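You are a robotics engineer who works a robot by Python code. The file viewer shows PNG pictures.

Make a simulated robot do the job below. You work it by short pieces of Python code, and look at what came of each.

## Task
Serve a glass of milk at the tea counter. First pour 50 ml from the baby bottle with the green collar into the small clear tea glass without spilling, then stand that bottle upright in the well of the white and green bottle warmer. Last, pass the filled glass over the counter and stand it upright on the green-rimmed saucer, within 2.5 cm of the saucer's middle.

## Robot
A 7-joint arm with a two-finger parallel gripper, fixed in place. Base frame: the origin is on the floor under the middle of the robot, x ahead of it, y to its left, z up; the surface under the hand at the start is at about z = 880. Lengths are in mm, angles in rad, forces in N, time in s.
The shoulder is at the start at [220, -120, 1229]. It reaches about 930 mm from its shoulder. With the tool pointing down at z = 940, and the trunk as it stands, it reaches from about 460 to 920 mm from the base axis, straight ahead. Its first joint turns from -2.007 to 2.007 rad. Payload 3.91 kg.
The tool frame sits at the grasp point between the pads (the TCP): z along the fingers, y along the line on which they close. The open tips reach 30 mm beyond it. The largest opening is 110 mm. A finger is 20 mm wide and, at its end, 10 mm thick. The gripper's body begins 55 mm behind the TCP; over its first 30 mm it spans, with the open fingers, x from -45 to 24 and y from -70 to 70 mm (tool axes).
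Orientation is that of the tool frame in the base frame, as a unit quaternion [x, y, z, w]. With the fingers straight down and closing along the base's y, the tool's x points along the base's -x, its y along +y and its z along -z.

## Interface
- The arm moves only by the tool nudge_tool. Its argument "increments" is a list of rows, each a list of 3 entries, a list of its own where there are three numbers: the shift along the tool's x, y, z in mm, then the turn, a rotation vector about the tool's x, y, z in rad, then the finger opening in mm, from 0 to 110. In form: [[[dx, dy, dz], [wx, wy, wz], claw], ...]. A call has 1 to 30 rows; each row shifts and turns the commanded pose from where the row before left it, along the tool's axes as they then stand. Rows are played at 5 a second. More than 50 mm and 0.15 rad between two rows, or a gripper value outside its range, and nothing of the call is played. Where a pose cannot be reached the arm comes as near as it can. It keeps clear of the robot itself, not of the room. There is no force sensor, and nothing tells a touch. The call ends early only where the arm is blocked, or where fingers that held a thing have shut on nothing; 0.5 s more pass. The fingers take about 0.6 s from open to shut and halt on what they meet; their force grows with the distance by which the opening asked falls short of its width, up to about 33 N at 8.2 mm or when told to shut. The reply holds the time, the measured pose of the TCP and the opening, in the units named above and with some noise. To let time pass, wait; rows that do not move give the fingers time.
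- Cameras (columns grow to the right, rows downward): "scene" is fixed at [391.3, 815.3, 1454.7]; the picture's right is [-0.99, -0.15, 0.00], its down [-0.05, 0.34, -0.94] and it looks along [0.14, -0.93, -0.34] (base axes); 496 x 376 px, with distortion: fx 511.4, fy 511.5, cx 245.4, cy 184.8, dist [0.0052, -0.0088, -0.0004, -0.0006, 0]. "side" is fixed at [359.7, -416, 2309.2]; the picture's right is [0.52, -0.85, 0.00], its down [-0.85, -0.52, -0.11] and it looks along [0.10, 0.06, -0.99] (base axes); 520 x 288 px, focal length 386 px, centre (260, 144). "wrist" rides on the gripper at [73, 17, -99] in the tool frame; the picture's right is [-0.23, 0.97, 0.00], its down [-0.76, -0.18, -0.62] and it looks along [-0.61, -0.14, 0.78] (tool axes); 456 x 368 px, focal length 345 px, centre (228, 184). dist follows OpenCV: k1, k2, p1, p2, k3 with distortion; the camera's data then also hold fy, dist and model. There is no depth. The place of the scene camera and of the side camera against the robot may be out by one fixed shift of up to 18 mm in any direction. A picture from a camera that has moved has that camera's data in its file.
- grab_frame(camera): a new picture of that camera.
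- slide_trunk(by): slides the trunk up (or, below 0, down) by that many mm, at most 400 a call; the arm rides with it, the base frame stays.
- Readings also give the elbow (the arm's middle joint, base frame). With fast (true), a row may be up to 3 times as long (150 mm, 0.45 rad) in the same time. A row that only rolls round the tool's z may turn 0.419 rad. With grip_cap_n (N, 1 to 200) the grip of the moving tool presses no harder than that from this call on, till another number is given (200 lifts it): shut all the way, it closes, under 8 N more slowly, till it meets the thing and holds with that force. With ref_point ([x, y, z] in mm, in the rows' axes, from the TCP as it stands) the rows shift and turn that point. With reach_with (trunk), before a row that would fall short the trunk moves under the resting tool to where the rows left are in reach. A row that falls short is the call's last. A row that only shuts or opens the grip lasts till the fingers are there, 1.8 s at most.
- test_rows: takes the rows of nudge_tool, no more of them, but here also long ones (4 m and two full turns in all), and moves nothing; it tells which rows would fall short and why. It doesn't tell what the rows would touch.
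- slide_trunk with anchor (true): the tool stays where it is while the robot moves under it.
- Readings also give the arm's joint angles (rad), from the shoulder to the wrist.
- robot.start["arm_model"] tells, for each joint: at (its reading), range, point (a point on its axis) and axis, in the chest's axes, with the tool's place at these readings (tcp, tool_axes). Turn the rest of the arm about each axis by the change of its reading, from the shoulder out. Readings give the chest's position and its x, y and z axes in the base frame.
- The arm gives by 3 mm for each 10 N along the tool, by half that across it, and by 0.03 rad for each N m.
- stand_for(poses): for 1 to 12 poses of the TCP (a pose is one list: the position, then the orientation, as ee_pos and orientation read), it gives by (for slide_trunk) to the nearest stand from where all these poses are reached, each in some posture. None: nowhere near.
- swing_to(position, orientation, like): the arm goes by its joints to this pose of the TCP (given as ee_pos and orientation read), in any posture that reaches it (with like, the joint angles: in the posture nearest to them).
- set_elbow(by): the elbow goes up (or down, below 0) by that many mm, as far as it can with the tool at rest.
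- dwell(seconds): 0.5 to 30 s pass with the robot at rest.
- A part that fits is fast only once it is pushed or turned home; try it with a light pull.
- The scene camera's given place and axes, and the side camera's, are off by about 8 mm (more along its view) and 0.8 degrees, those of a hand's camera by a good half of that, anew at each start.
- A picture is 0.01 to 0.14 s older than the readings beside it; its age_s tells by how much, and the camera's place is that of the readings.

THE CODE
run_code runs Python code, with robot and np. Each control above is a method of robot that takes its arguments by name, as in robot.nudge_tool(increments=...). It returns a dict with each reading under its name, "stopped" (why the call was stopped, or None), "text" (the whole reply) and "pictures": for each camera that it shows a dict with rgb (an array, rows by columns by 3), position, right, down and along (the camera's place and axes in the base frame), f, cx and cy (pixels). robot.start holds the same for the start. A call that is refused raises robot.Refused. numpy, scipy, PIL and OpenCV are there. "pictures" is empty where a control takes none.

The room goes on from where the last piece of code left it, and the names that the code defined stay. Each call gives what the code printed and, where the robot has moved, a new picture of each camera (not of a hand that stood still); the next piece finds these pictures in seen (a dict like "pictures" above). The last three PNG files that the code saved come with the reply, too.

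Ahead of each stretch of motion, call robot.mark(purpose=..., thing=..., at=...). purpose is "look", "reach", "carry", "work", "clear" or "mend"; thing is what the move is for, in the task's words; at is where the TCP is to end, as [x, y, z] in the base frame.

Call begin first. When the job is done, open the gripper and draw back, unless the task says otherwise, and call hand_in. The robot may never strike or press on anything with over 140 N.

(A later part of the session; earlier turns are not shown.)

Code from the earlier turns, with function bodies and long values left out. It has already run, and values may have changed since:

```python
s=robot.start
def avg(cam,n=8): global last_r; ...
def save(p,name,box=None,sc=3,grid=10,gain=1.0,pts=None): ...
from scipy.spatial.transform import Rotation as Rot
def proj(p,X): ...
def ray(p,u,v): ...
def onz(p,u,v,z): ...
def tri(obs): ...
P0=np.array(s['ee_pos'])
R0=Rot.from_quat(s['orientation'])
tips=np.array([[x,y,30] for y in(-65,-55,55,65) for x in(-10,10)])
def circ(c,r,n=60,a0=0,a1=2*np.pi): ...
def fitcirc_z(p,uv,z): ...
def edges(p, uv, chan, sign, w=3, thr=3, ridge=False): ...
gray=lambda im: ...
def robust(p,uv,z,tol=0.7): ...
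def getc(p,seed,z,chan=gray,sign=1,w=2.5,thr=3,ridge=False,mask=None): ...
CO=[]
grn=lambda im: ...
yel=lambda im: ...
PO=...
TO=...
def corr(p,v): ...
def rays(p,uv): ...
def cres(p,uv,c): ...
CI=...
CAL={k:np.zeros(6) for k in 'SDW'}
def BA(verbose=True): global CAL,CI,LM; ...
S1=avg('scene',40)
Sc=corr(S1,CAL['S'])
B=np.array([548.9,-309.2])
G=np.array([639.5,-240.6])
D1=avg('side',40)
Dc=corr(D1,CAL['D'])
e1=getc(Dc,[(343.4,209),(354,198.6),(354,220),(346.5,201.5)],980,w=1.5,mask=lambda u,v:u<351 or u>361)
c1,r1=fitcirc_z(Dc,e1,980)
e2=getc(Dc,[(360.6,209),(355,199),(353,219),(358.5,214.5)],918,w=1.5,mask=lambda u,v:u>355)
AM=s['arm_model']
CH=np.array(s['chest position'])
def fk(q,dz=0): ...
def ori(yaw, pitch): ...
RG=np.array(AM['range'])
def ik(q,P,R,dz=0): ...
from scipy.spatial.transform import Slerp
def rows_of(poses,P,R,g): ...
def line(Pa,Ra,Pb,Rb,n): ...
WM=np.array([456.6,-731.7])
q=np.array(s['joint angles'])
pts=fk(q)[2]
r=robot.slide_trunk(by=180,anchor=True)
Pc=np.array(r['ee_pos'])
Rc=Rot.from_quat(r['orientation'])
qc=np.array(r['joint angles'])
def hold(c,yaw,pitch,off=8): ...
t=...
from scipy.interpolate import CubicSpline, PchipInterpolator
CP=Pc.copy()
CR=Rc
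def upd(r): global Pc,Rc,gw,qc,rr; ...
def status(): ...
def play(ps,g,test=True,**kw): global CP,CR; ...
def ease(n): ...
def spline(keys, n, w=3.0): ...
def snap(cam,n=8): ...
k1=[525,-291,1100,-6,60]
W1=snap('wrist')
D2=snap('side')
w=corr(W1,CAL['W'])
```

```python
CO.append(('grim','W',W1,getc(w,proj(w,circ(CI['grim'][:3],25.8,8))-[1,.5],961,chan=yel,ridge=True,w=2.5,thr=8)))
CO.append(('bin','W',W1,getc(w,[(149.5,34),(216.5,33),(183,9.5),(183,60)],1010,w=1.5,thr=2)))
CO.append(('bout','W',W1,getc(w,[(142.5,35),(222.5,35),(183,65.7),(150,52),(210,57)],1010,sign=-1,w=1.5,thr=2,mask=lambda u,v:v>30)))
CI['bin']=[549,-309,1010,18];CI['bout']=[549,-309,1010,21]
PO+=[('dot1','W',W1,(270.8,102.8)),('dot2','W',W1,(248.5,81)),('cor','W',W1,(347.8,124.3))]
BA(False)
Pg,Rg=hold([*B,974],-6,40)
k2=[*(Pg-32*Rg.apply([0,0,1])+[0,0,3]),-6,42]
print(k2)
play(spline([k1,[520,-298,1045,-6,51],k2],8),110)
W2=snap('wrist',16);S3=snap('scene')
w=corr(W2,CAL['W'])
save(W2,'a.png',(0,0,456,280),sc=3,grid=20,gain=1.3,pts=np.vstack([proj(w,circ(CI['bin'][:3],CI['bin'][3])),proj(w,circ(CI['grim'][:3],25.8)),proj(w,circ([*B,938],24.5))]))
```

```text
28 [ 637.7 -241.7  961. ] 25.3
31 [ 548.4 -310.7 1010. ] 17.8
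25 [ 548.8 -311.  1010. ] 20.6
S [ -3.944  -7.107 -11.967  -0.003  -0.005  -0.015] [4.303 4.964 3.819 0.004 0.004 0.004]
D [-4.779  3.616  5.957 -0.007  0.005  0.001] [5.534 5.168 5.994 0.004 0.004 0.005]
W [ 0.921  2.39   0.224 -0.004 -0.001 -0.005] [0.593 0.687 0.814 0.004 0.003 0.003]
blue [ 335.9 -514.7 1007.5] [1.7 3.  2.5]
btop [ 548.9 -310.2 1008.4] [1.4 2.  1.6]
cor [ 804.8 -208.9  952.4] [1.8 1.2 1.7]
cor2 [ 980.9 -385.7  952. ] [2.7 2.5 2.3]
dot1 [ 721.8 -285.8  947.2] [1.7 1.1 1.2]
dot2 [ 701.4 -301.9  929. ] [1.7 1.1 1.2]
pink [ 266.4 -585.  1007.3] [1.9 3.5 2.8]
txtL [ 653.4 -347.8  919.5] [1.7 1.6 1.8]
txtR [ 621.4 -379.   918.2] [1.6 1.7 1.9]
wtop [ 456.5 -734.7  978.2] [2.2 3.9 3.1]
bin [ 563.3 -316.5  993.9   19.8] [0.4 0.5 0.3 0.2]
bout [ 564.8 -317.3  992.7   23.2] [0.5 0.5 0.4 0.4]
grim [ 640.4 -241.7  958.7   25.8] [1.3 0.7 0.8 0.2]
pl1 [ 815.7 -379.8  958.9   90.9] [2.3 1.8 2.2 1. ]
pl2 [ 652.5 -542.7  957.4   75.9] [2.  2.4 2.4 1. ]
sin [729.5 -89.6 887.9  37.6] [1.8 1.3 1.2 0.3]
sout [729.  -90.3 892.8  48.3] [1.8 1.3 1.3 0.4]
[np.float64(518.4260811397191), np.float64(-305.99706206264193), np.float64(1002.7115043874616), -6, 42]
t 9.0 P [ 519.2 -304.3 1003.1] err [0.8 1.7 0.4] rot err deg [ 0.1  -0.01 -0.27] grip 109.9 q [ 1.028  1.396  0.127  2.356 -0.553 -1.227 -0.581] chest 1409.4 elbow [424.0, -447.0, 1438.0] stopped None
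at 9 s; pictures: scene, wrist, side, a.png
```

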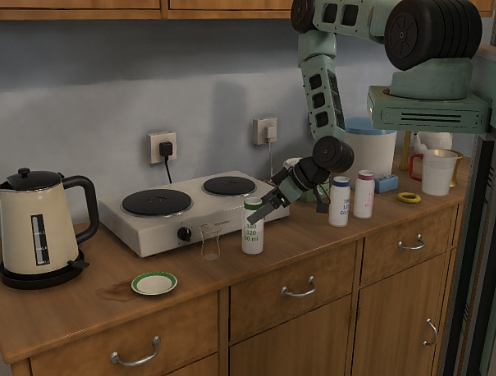

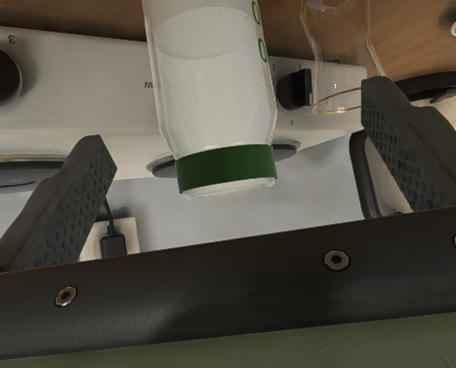

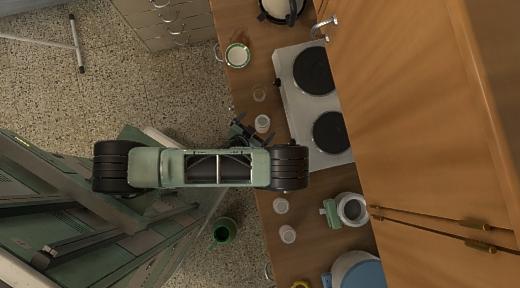

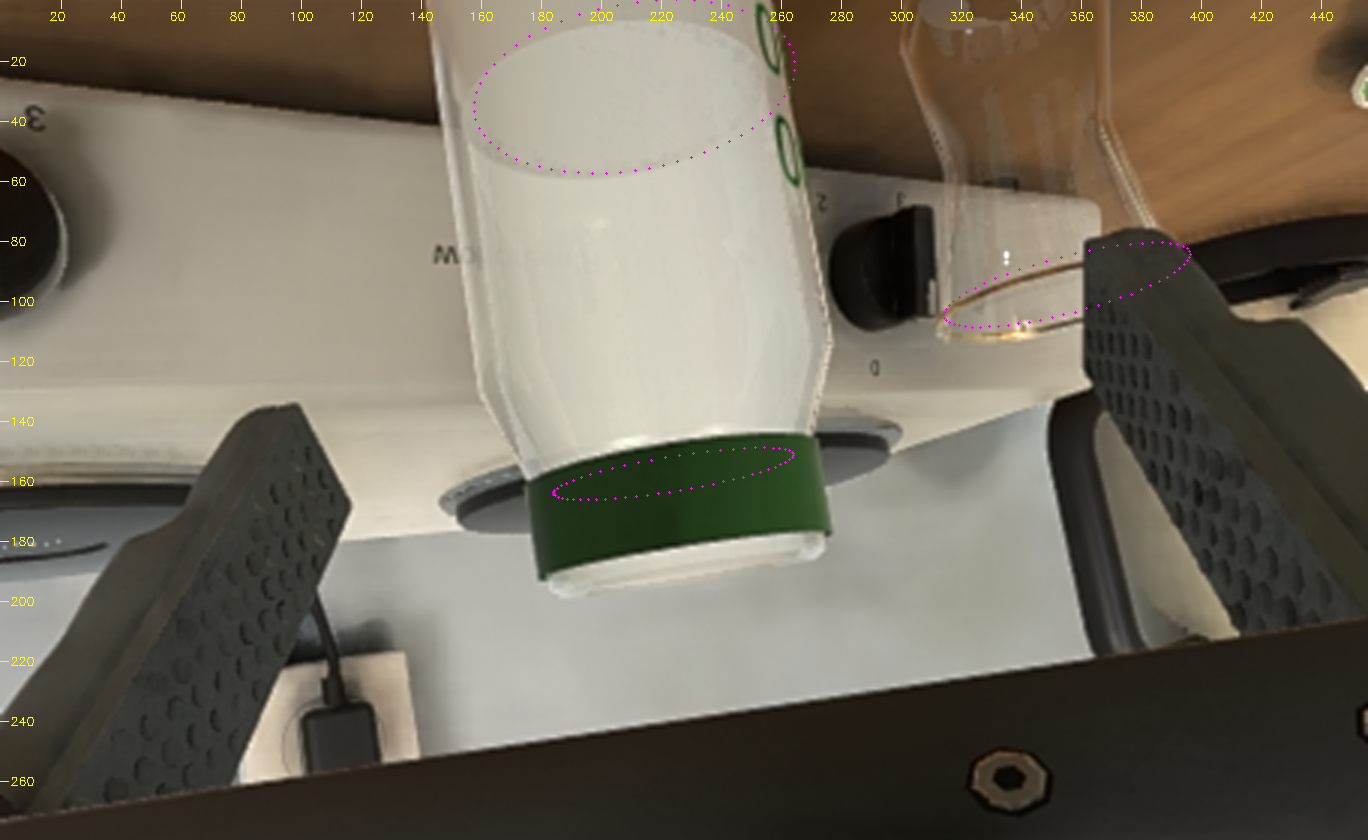

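```python
save(W2,'a.png',(290,0,400,130),sc=9,gain=1.4)
save((W2['rgb']-100)*2.6,'b.png',(135,0,290,210),sc=6)
save(S3,'c.png',(225,160,335,260),sc=10,gain=1.5,pts=proj(corr(S3,CAL['S']),Pc+Rc.apply(tips)))
```

```text
at 9 s; pictures: a.png, b.png, c.png
```

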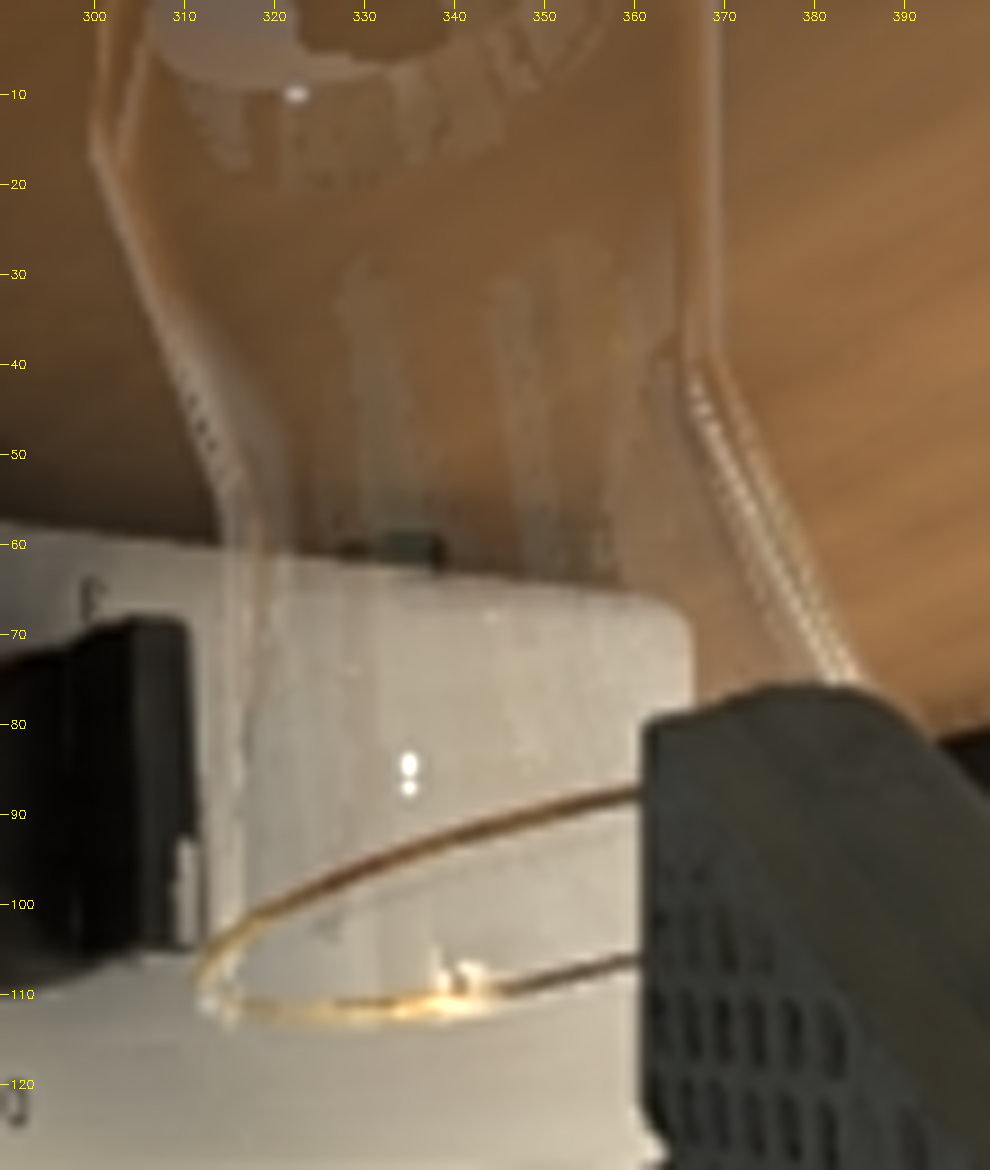

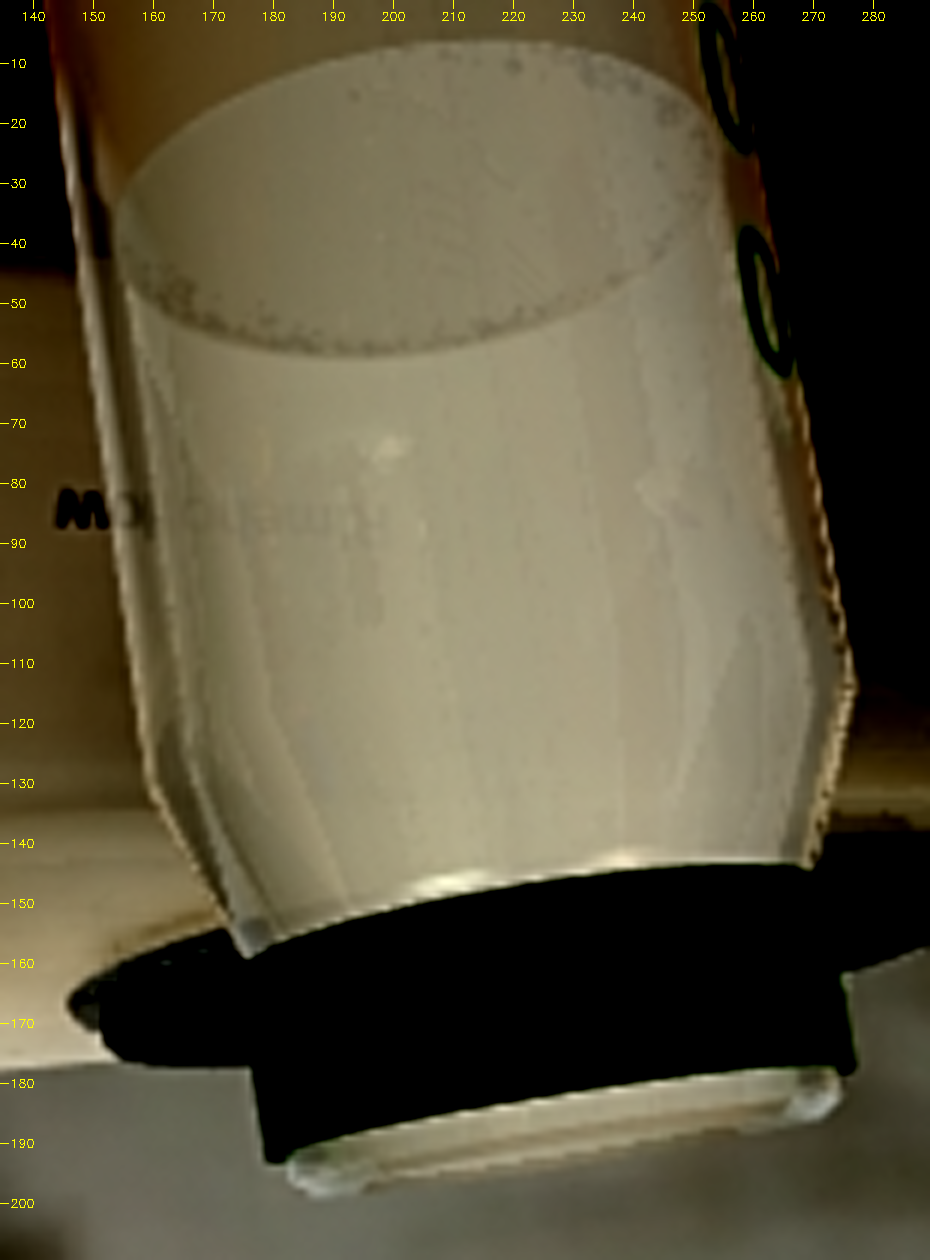

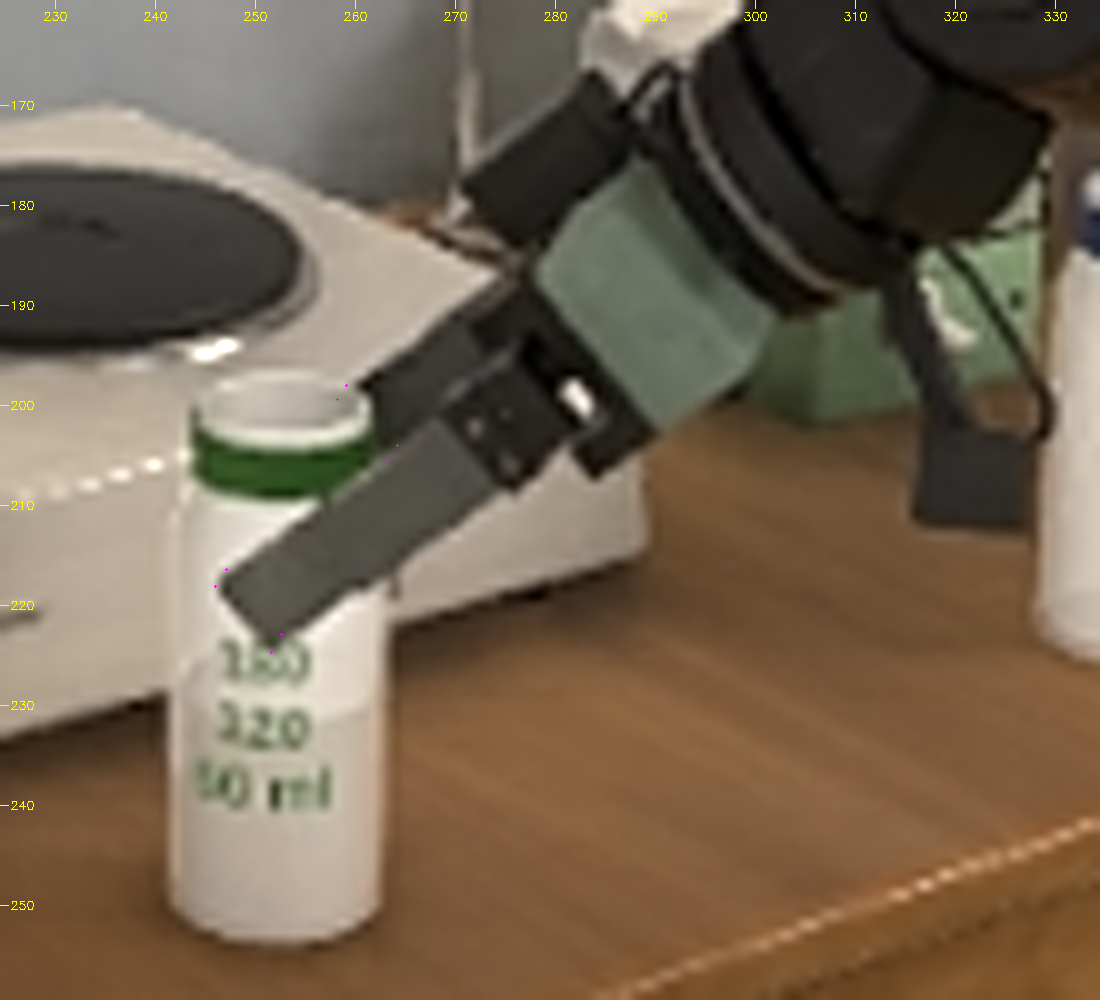

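```python
w=corr(W2,CAL['W'])
CO=[o for o in CO if o[0] not in('bin','bout')]; CI.pop('bin',None);CI.pop('bout',None)
CO.append(('grim','W',W2,np.array([(312,108),(315,103.7),(320,100.3),(330,95.8),(340,92.3),(350,89.7),(360,87.6),(360,106),(350,108.6),(345,109.6),(330,111.6),(320,111.6)])))
CO.append(('milk','W',W2,getc(w,[(153.5,38),(254,27),(215,6.3),(192,59),(170,17),(235,48.5)],939,w=2,thr=1,sign=-1,mask=lambda u,v:v<28 and u<250)))
CO.append(('milk','W',W2,getc(w,[(153.5,38),(254,27),(215,6.3),(192,59),(170,17),(235,48.5)],939,w=2,thr=1,sign=1,mask=lambda u,v:v>44)))
CO.append(('milk','S',S1,np.array([(257,231.4),(260,230.3),(244.5,229.8),(256,231.6)])))
CI['milk']=[549,-310,939,23]
PO+=[('dot1','W',W2,(291,122.2)),('btop','W',W1,tuple(proj(corr(W1,np.array([0.32,2.552,0.393,-0.003,0.003,-0.004])),[548.4,-310.7,1010])[0])),('btop','W',W2,(228.7,191.7))]
TO+=[('S',S3,(-10,60,30),(246.4,217.4)),('S',S3,(10,63,30),(251.7,224.3))]
BA()
w=corr(W2,CAL['W'])
def sil(p,c,u,v):
    d=ray(p,u,v);o=p['position'];t=((c-o[:2])@d[:2])/(d[:2]@d[:2]);X=o+t*d
    return round(float(np.cross(d[:2]/np.linalg.norm(d[:2]),X[:2]-c)),2),round(X[2],1)
G=CI['grim'][:2].copy();B=(LM['btop'][:2]+CI['milk'][:2])/2
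print('glass outer L',[sil(w,G,*q) for q in[(300.5,0),(299.6,16),(306,35),(314,55),(314.2,62),(313.3,85),(312.5,104)]])
print('glass inner L',[sil(w,G,*q) for q in[(306,3),(303.5,18),(318,56),(317,80),(316.5,100)]])
print('glass outer R',[sil(w,G,*q) for q in[(369.5,2),(369.5,20),(369.7,39),(378,60),(385,75)]])
print('glass inner R',[sil(w,G,*q) for q in[(365.2,20),(365.5,42),(373.5,60),(380.5,75)]])
print('bottle L',[sil(w,B,*q) for q in[(143,0),(148,50),(158.7,130),(175,158),(176.5,178),(178.5,193),(182.3,195)]])
print('bottle R',[sil(w,B,*q) for q in[(256.5,0),(267,60),(277.3,113),(271,143),(277.2,178),(275,182)]])
print('bottle in',[sil(w,B,*q) for q in[(155.5,50),(165.5,125),(255,35),(270,113)]])
```

```text
16 [ 549.  -312.8  939. ] 23.5
19 [ 548.7 -312.5  939. ] 23.1
btop S [ 0.5 -0.4]; btop D [ 0.1 -0.1]; wtop S [-0.1 -0. ]; wtop D [-0.   0.1]; blue S [-0. -0.]; blue D [-0.  0.]; pink S [0.1 0. ]; pink D [ 0.1 -0.1]; dot1 S [ 0.2 -0.2]; dot1 W [-0.4  0.2]; dot2 S [0.2 0.3]; dot2 W [-0.2  0.1]; txtR S [-0.2 -0. ]; txtR W [-0.1 -0.4]; txtL S [0.2 0. ]; txtL W [0.1 0.3]; cor S [0.2 0.9]; cor W [ 0.  -0.4]; cor2 S [-0.1 -0.1]; cor2 W [-0.1 -0.4]; dot1 W [-0.6  1. ]; dot2 W [0.2 0.4]; cor W [-0.1  3.5]; dot1 W [ 1.1 -1.3]; btop W [-1.8  0.7]; btop W [ 1.7 -0.9]; tip S [0.3 0. ]; tip S [0.1 0.1]; tip S [-0.4 -0.4]; tip S [-0.1 -0.2]; tip W [0.5 1.8]; tip W [-0.4 -0.7]; tip W [-0.7  1.4]; tip W [-0.1 -0. ]; tip D [-0.5 -0.1]; tip S [-0.3  0.6]; tip S [-0.4  0.8]; pl1 S 0.51; pl1 W 0.47; pl1 D 0.58; pl2 S 0.57; pl2 W 0.31; pl2 D 0.33; sin S 0.43; sin W 0.29; sin D 0.16; sout S 0.11; sout W 0.16; grim W 0.4; grim S 0.21; grim W 0.54; grim W 0.88; milk W 0.15; milk W 0.28; milk S 0.67; 
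S [-3.283 -4.911 -6.019 -0.    -0.005 -0.019] [4.223 4.712 3.063 0.004 0.004 0.003]
D [-4.695  1.262  8.973 -0.009  0.005 -0.002] [5.485 4.967 5.757 0.004 0.004 0.004]
W [ 1.385  2.435  0.62  -0.002 -0.002 -0.01 ] [0.56  0.575 0.761 0.003 0.003 0.003]
blue [ 336.3 -515.7 1010.4] [1.6 2.7 2.1]
btop [ 547.5 -311.7 1010.9] [0.8 0.6 0.6]
cor [ 802.3 -209.6  953. ] [1.4 1.2 1.7]
cor2 [ 977.6 -384.9  953. ] [2.2 2.5 2.2]
dot1 [ 719.6 -286.8  948.7] [1.2 0.9 0.9]
dot2 [ 699.4 -302.2  930.1] [1.3 1.  1.2]
pink [ 267.2 -585.8 1010.7] [1.8 3.1 2.4]
txtL [ 651.9 -348.3  921.4] [1.3 1.6 1.7]
txtR [ 620.2 -379.5  920.3] [1.3 1.6 1.8]
wtop [ 456.8 -734.4  981.6] [2.1 3.5 2.8]
grim [ 638.  -242.4  960.3   25.7] [0.8 0.6 0.5 0.2]
milk [ 550.4 -313.1  937.9   23.4] [3.2 0.9 1.7 0.5]
pl1 [ 813.8 -379.7  960.    90.5] [2.  1.7 2.1 1. ]
pl2 [ 651.8 -542.5  959.5   75.7] [1.7 2.2 2.3 1. ]
sin [726.9 -91.3 888.8  37.4] [1.2 1.1 1.1 0.3]
sout [726.5 -91.9 893.6  48. ] [1.2 1.2 1.1 0.3]
glass outer L [(-22.0, np.float64(884.9)), (-24.44, np.float64(895.8)), (-22.49, np.float64(910.0)), (-19.66, np.float64(924.9)), (-20.33, np.float64(929.7)), (-23.53, np.float64(945.1)), (-26.21, np.float64(957.8))]
glass inner L [(-18.8, np.float64(888.0)), (-22.14, np.float64(897.9)), (-17.23, np.float64(926.3)), (-20.6, np.float64(942.3)), (-23.2, np.float64(955.7))]
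glass outer R [(19.75, np.float64(902.2)), (17.8, np.float64(913.5)), (15.85, np.float64(925.4)), (18.25, np.float64(940.3)), (20.53, np.float64(951.0))]
glass inner R [(15.35, np.float64(912.4)), (13.12, np.float64(926.4)), (15.72, np.float64(939.4)), (18.03, np.float64(950.1))]
bottle L [(-25.55, np.float64(919.7)), (-26.55, np.float64(943.2)), (-26.96, np.float64(979.8)), (-21.73, np.float64(992.8)), (-22.35, np.float64(1001.7)), (-22.44, np.float64(1008.3)), (-20.94, np.float64(1009.4))]
bottle R [(25.64, np.float64(928.1)), (25.78, np.float64(956.1)), (26.33, np.float64(980.5)), (21.47, np.float64(992.9)), (21.61, np.float64(1008.6)), (20.39, np.float64(1010.1))]
bottle in [(-23.27, np.float64(943.2)), (-23.72, np.float64(977.8)), (22.4, np.float64(943.5)), (23.21, np.float64(979.7))]
at 9 s; pictures: none, as the robot has not moved
```

```python
B=np.array([548.3,-312.3])
Pg,Rg=hold([*B,973.5],-6,40,off=8); Pg=Pg-[0.3,0.8,0.2]
robot.mark(purpose='reach',thing='baby bottle with the green collar',at=Pg.tolist())
kg=[*Pg,-6,40]
ok=play(spline([k2,kg],5),[102,94,86,78,70])
W3=snap('wrist',10);w=corr(W3,CAL['W'])
save(W3,'a.png',(0,0,456,280),sc=3,grid=20,gain=1.3,pts=np.vstack([proj(w,circ([*B,980],26.3)),proj(w,circ(CI['grim'][:3],25.8)),proj(w,circ([*B,938.5],23.2))]))
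```

```text
t 10.4 P [ 543.1 -312.4  978.6] err [1.2 0.1 0.2] rot err deg [-0.18  0.26 -0.1 ] grip 70.1 q [ 1.011  1.454  0.147  2.246 -0.559 -1.203 -0.553] chest 1409.4 elbow [425.2, -441.7, 1415.8] stopped None
at 10 s; pictures: scene, wrist, side, a.png
```

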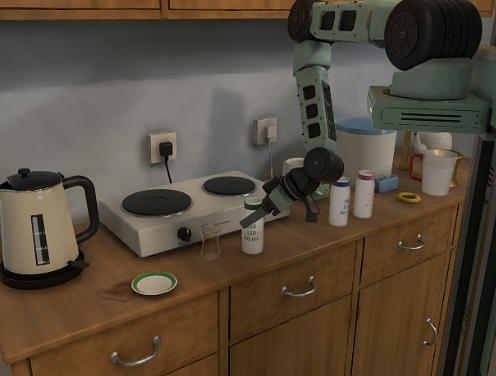

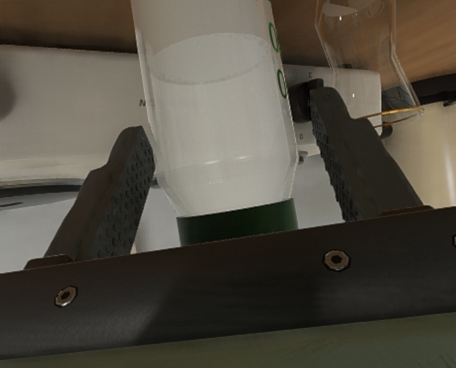

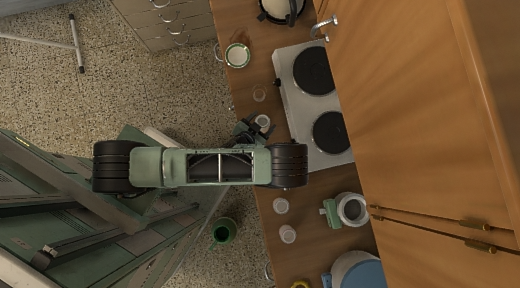

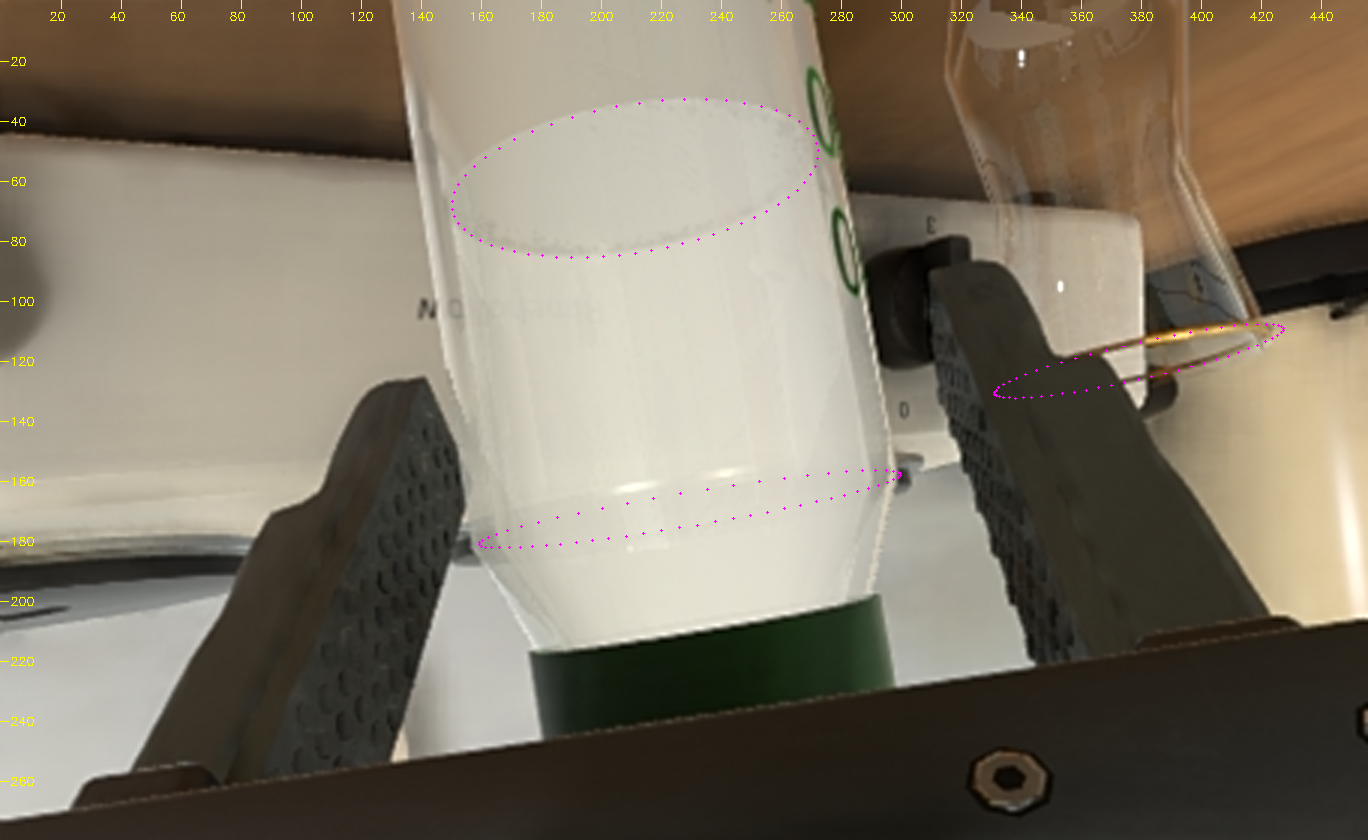

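```python
ok=play([(CP,CR)],0,test=False,grip_cap_n=28)
W4=snap('wrist',12);S4=snap('scene',12);w=corr(W4,CAL['W'])
save(W4,'a.png',(100,0,456,260),sc=4,grid=20,gain=1.3,pts=np.vstack([proj(w,circ([*B,980],26.3)),proj(w,circ([*B,938.5],23.2))]))
save(W4,'b.png',(305,0,435,135),sc=8,gain=1.4)
# bottle model: heights above its base (z=880)
hb=np.array([5,99,113,131]);rb=np.array([23.2,23.2,18.3,17.8])
hh=np.arange(5.25,131,.5);rr_=np.interp(hh,hb,rb)
def held(phi,head=0):
    f=np.radians(phi); zl=131*np.cos(f)-17.8*np.sin(f)+head
    a=np.clip((hh*np.cos(f)-zl)/np.sin(f)/rr_,-1,1)
    return (rr_**2*(np.arccos(a)-a*np.sqrt(1-a*a))).sum()*.5/1000
for ph in range(68,91,1): print(ph,round(held(ph),1),round(held(ph,1),1),end=' | ')
```

```text
t 11.6 P [ 540.9 -313.3  979.6] err [-1.  -0.8  1.2] rot err deg [-0.13  0.26 -0.  ] grip 53.6 q [ 1.012  1.452  0.147  2.246 -0.559 -1.201 -0.552] chest 1409.4 elbow [425.2, -441.7, 1415.8] stopped None
68 133.2 137.0 | 69 129.4 133.4 | 70 125.1 129.3 | 71 120.4 124.9 | 72 115.2 119.9 | 73 109.6 114.5 | 74 103.6 108.6 | 75 97.5 102.6 | 76 91.2 96.3 | 77 84.9 90.0 | 78 78.5 83.6 | 79 72.1 77.2 | 80 65.8 70.9 | 81 59.5 64.5 | 82 53.4 58.3 | 83 47.3 52.1 | 84 41.4 46.1 | 85 35.7 40.2 | 86 30.1 34.5 | 87 24.9 29.1 | 88 19.9 23.8 | 89 15.2 18.9 | 90 11.0 14.4 |
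at 12 s; pictures: scene, wrist, side, a.png, b.png
```

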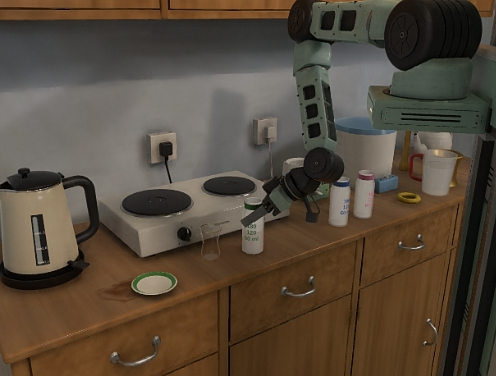

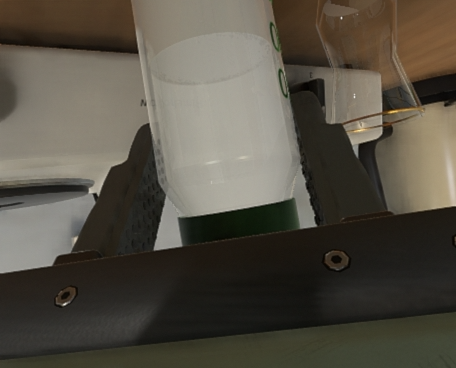

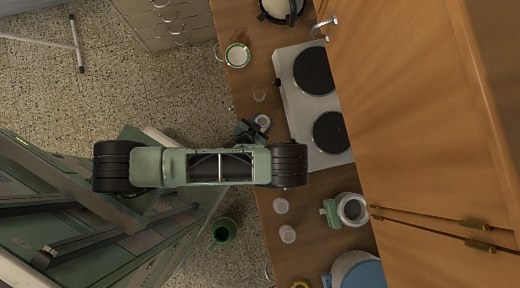

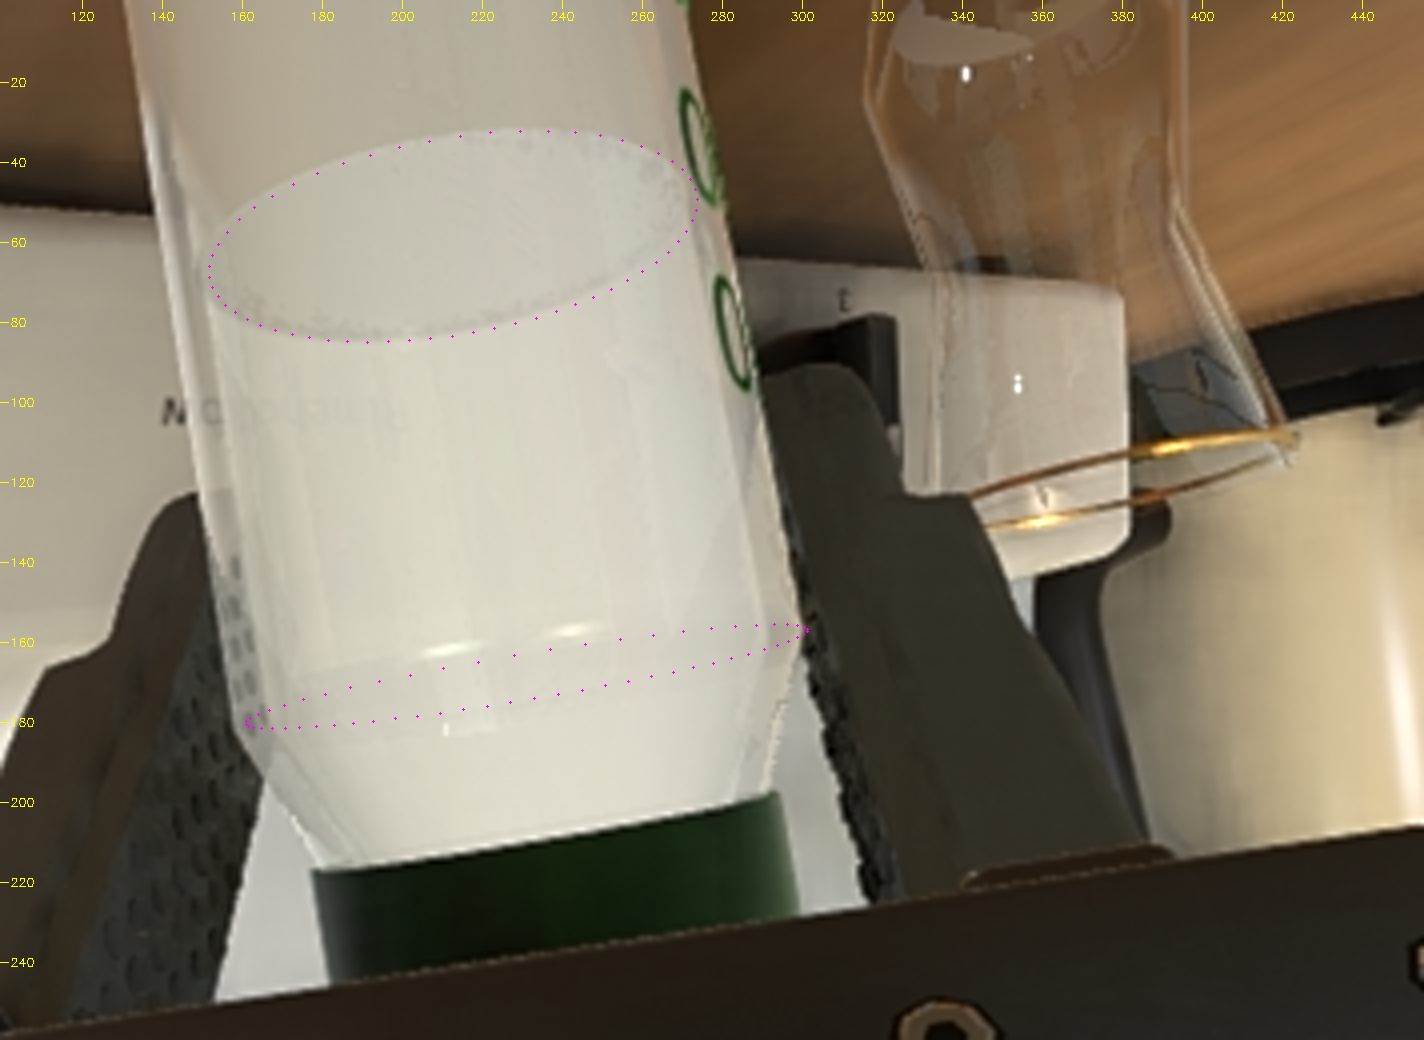

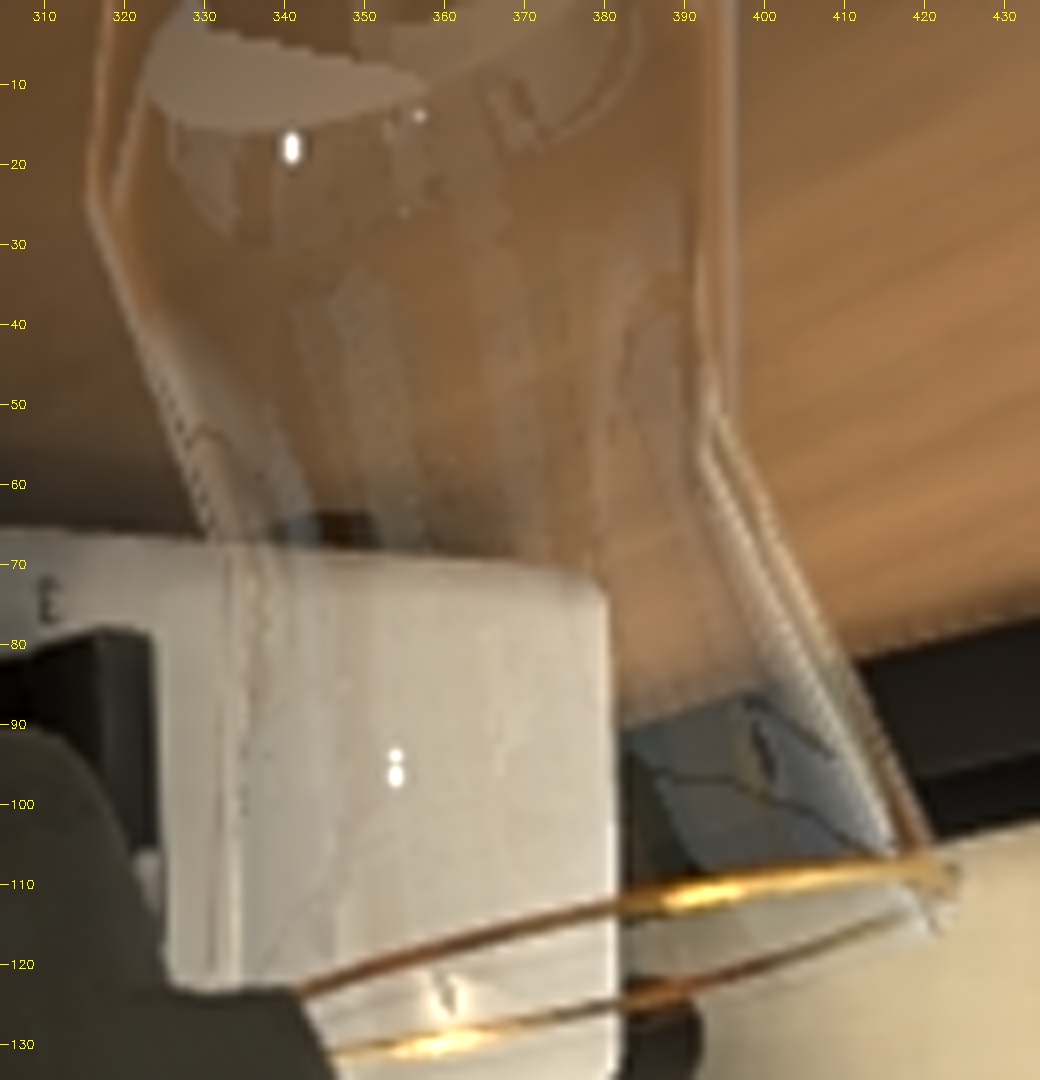

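```python
G=np.array([639.0,-243.0]);ZR=960.5
Ph=np.array([542,-312.8,979.0]);Rh=Rc
dv=lambda yaw:np.array([np.cos(np.radians(yaw)),np.sin(np.radians(yaw)),0])
base_t=Rh.inv().apply(np.r_[B,880]-Ph); up_t=Rh.inv().apply([0,0,1]); print(base_t,up_t)
base_t[1]=0;up_t[1]=0; fw_t=np.cross([0,1,0],up_t); lip_t=base_t+131*up_t+19*fw_t; print(lip_t,Ph+Rh.apply(lip_t))
def lp(k):
    R=ori(k[3],40+k[4]); return np.array(k[:3])-R.apply(lip_t),R
def lspline(keys,n,w=2.0):
    K=np.array(keys,float); d=np.linalg.norm(np.diff(K,axis=0)*[1,1,1,w,w],axis=1); u=np.r_[0,np.cumsum(d)]/d.sum()
    return [lp(k) for k in PchipInterpolator(u,K)(ease(n))]
hs=np.arange(0,131.1,2.);ro=np.interp(hs,[0,100,113,129,131],[27,27,22.5,22.5,21]);an=np.linspace(0,2*np.pi,60)
BS=np.vstack([base_t+h*up_t+r*(np.cos(an)[:,None]*fw_t+np.sin(an)[:,None]*[0,1,0]) for h,r in zip(hs,ro)])
FS=np.array([[x,y,z] for x in(-11,0,11) for y in(-42,-27,27,42) for z in range(-55,31,5)])
from scipy.spatial import cKDTree
GT=cKDTree(np.vstack([circ([*G,z],r) for z,r in((ZR+1,26),(945,22),(925,18),(897,23))]))
def clear(ps): return [(round(GT.query(p+r.apply(BS))[0].min(),1),round(GT.query(p+r.apply(FS))[0].min()),round((p+r.apply(BS))[:,2].min())) for p,r in ps]
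L0=CP+CR.apply(lip_t); YP=-16
def at(back,h,tilt): return [*(np.r_[G,ZR+h]-back*dv(YP)),YP,tilt]
kA=at(11,32,66)
ps=lspline([[*L0,-6,0],[*(L0+[1,0,22]),-6,1],[592,-268,1038,-13,24],at(24,58,48),kA],26)
print(np.array(clear(ps)).T)
print(np.array(clear([lp(at(9,h,t)) for h,t in((20,72),(17,76),(15,80),(13,84))])))
if min(c[0] for c in clear(ps))>10:
    robot.mark(purpose='carry',thing='baby bottle with the green collar',at=ps[-1][0].tolist())
    play(ps,0)
    W5=snap('wrist',8);S5=snap('scene',12);sc=corr(S5,CAL['S'])
    def bcirc(P,R,h,r): return P+R.apply(base_t+h*up_t+r*(np.cos(an)[:,None]*fw_t+np.sin(an)[:,None]*[0,1,0]))
    save(S5,'a.png',(175,165,285,270),sc=10,gain=1.4,pts=np.vstack([proj(sc,bcirc(Pc,Rc,131,20.5)),proj(sc,bcirc(Pc,Rc,0,26.3)),proj(sc,circ([*G,ZR],25.5))]))
```

```text
[71.531  1.004 68.725] [-0.763  0.001 -0.646]
[-40.714   0.     -1.438] [ 567.077 -315.438 1010.998]
[[ 61.8  61.8  61.7  61.7  61.8  61.7  60.1  57.1  52.8  48.3  44.7  42.6  41.5  40.1  38.6  36.8  34.8  32.4  29.6  26.5  23.2  20.3  18.   16.2
   15.2  14.9]
 [ 45.   45.   46.   49.   51.   52.   51.   49.   47.   44.   44.   44.   45.   44.   43.   43.   42.   41.   39.   36.   34.   33.   32.   31.
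   31.   31. ]
 [880.  883.  888.  894.  900.  902.  903.  904.  906.  908.  911.  914.  917.  919.  920.  921.  923.  925.  927.  928.  929.  930.  930.  931.
  931.  931. ]]
[[  7.5  28.  932. ]
 [  6.7  28.  937. ]
 [  6.5  29.  944. ]
 [  6.3  29.  951. ]]
t 17.3 P [ 590.1 -229.5 1004.7] err [-0.3 -0.4  2.4] rot err deg [ 0.35 -0.15  0.18] grip 53.6 q [ 0.093  1.157 -0.223  1.883  0.522  0.447 -0.44 ] chest 1408.7 elbow [581.2, -161.5, 1525.2] stopped None
at 18 s; pictures: scene, wrist, side, a.png
```

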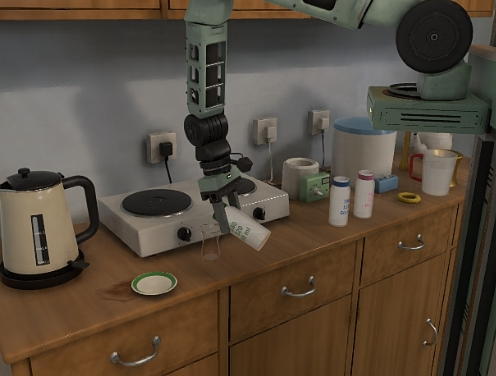

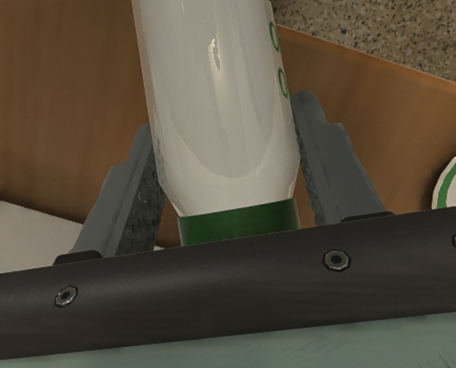

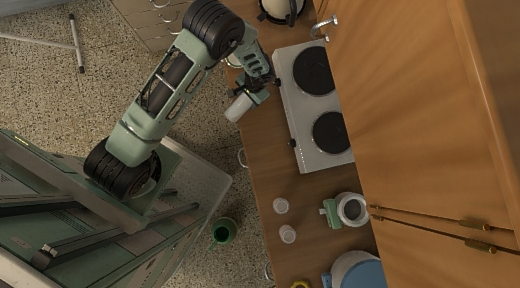

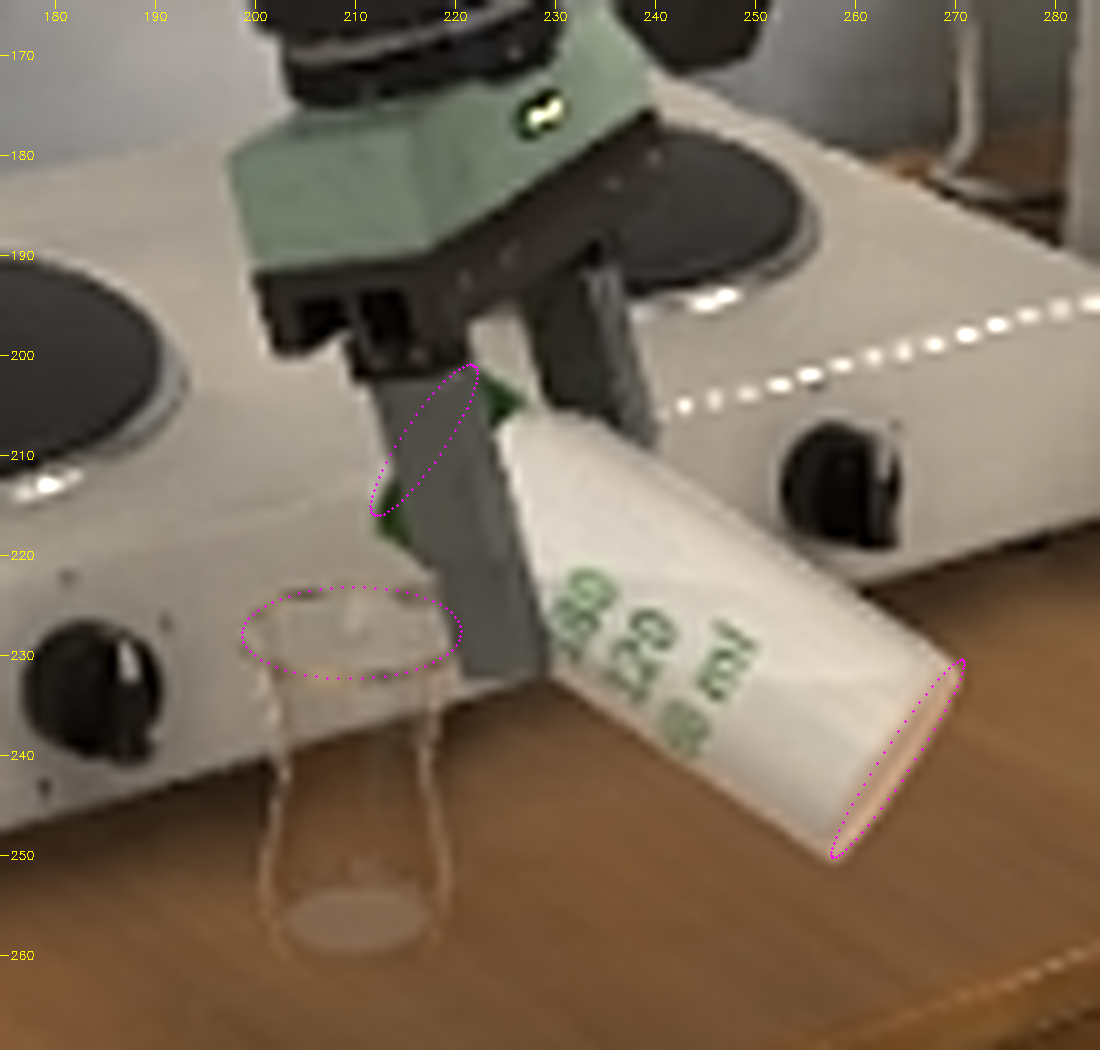

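```python
D5=snap('side',16);dc=corr(D5,CAL['D'])
save(D5,'a.png',(215,60,295,130),sc=14,gain=1.6,pts=np.vstack([proj(dc,bcirc(Pc,Rc,131,20.5)),proj(dc,bcirc(Pc,Rc,0,26.3)),proj(dc,bcirc(Pc,Rc,60,26.3)),proj(dc,circ([*G,ZR],25.5))]))
save(D2,'b.png',(215,40,295,110),sc=14,gain=1.8,pts=np.vstack([proj(dc,circ([*G,ZR],25.5)),proj(dc,circ([*G,897],22)),proj(dc,circ(CI['sout'][:3],48))]))
w=corr(W5,CAL['W'])
save(W5,'c.png',(100,0,456,260),sc=4,grid=20,gain=1.4,pts=np.vstack([proj(w,circ([*G,ZR],25.5)),proj(w,circ([*G,885],19)),proj(w,circ(CI['sout'][:3],48))]))
print(np.array(clear([lp(at(5,h,t)) for h,t in((23,72),(20,76),(17,80),(15,84))])))
```

```text
[[  7.4  26.  935. ]
 [  7.   26.  940. ]
 [  6.3  26.  946. ]
 [  6.3  27.  953. ]]
at 18 s; pictures: a.png, b.png, c.png
```

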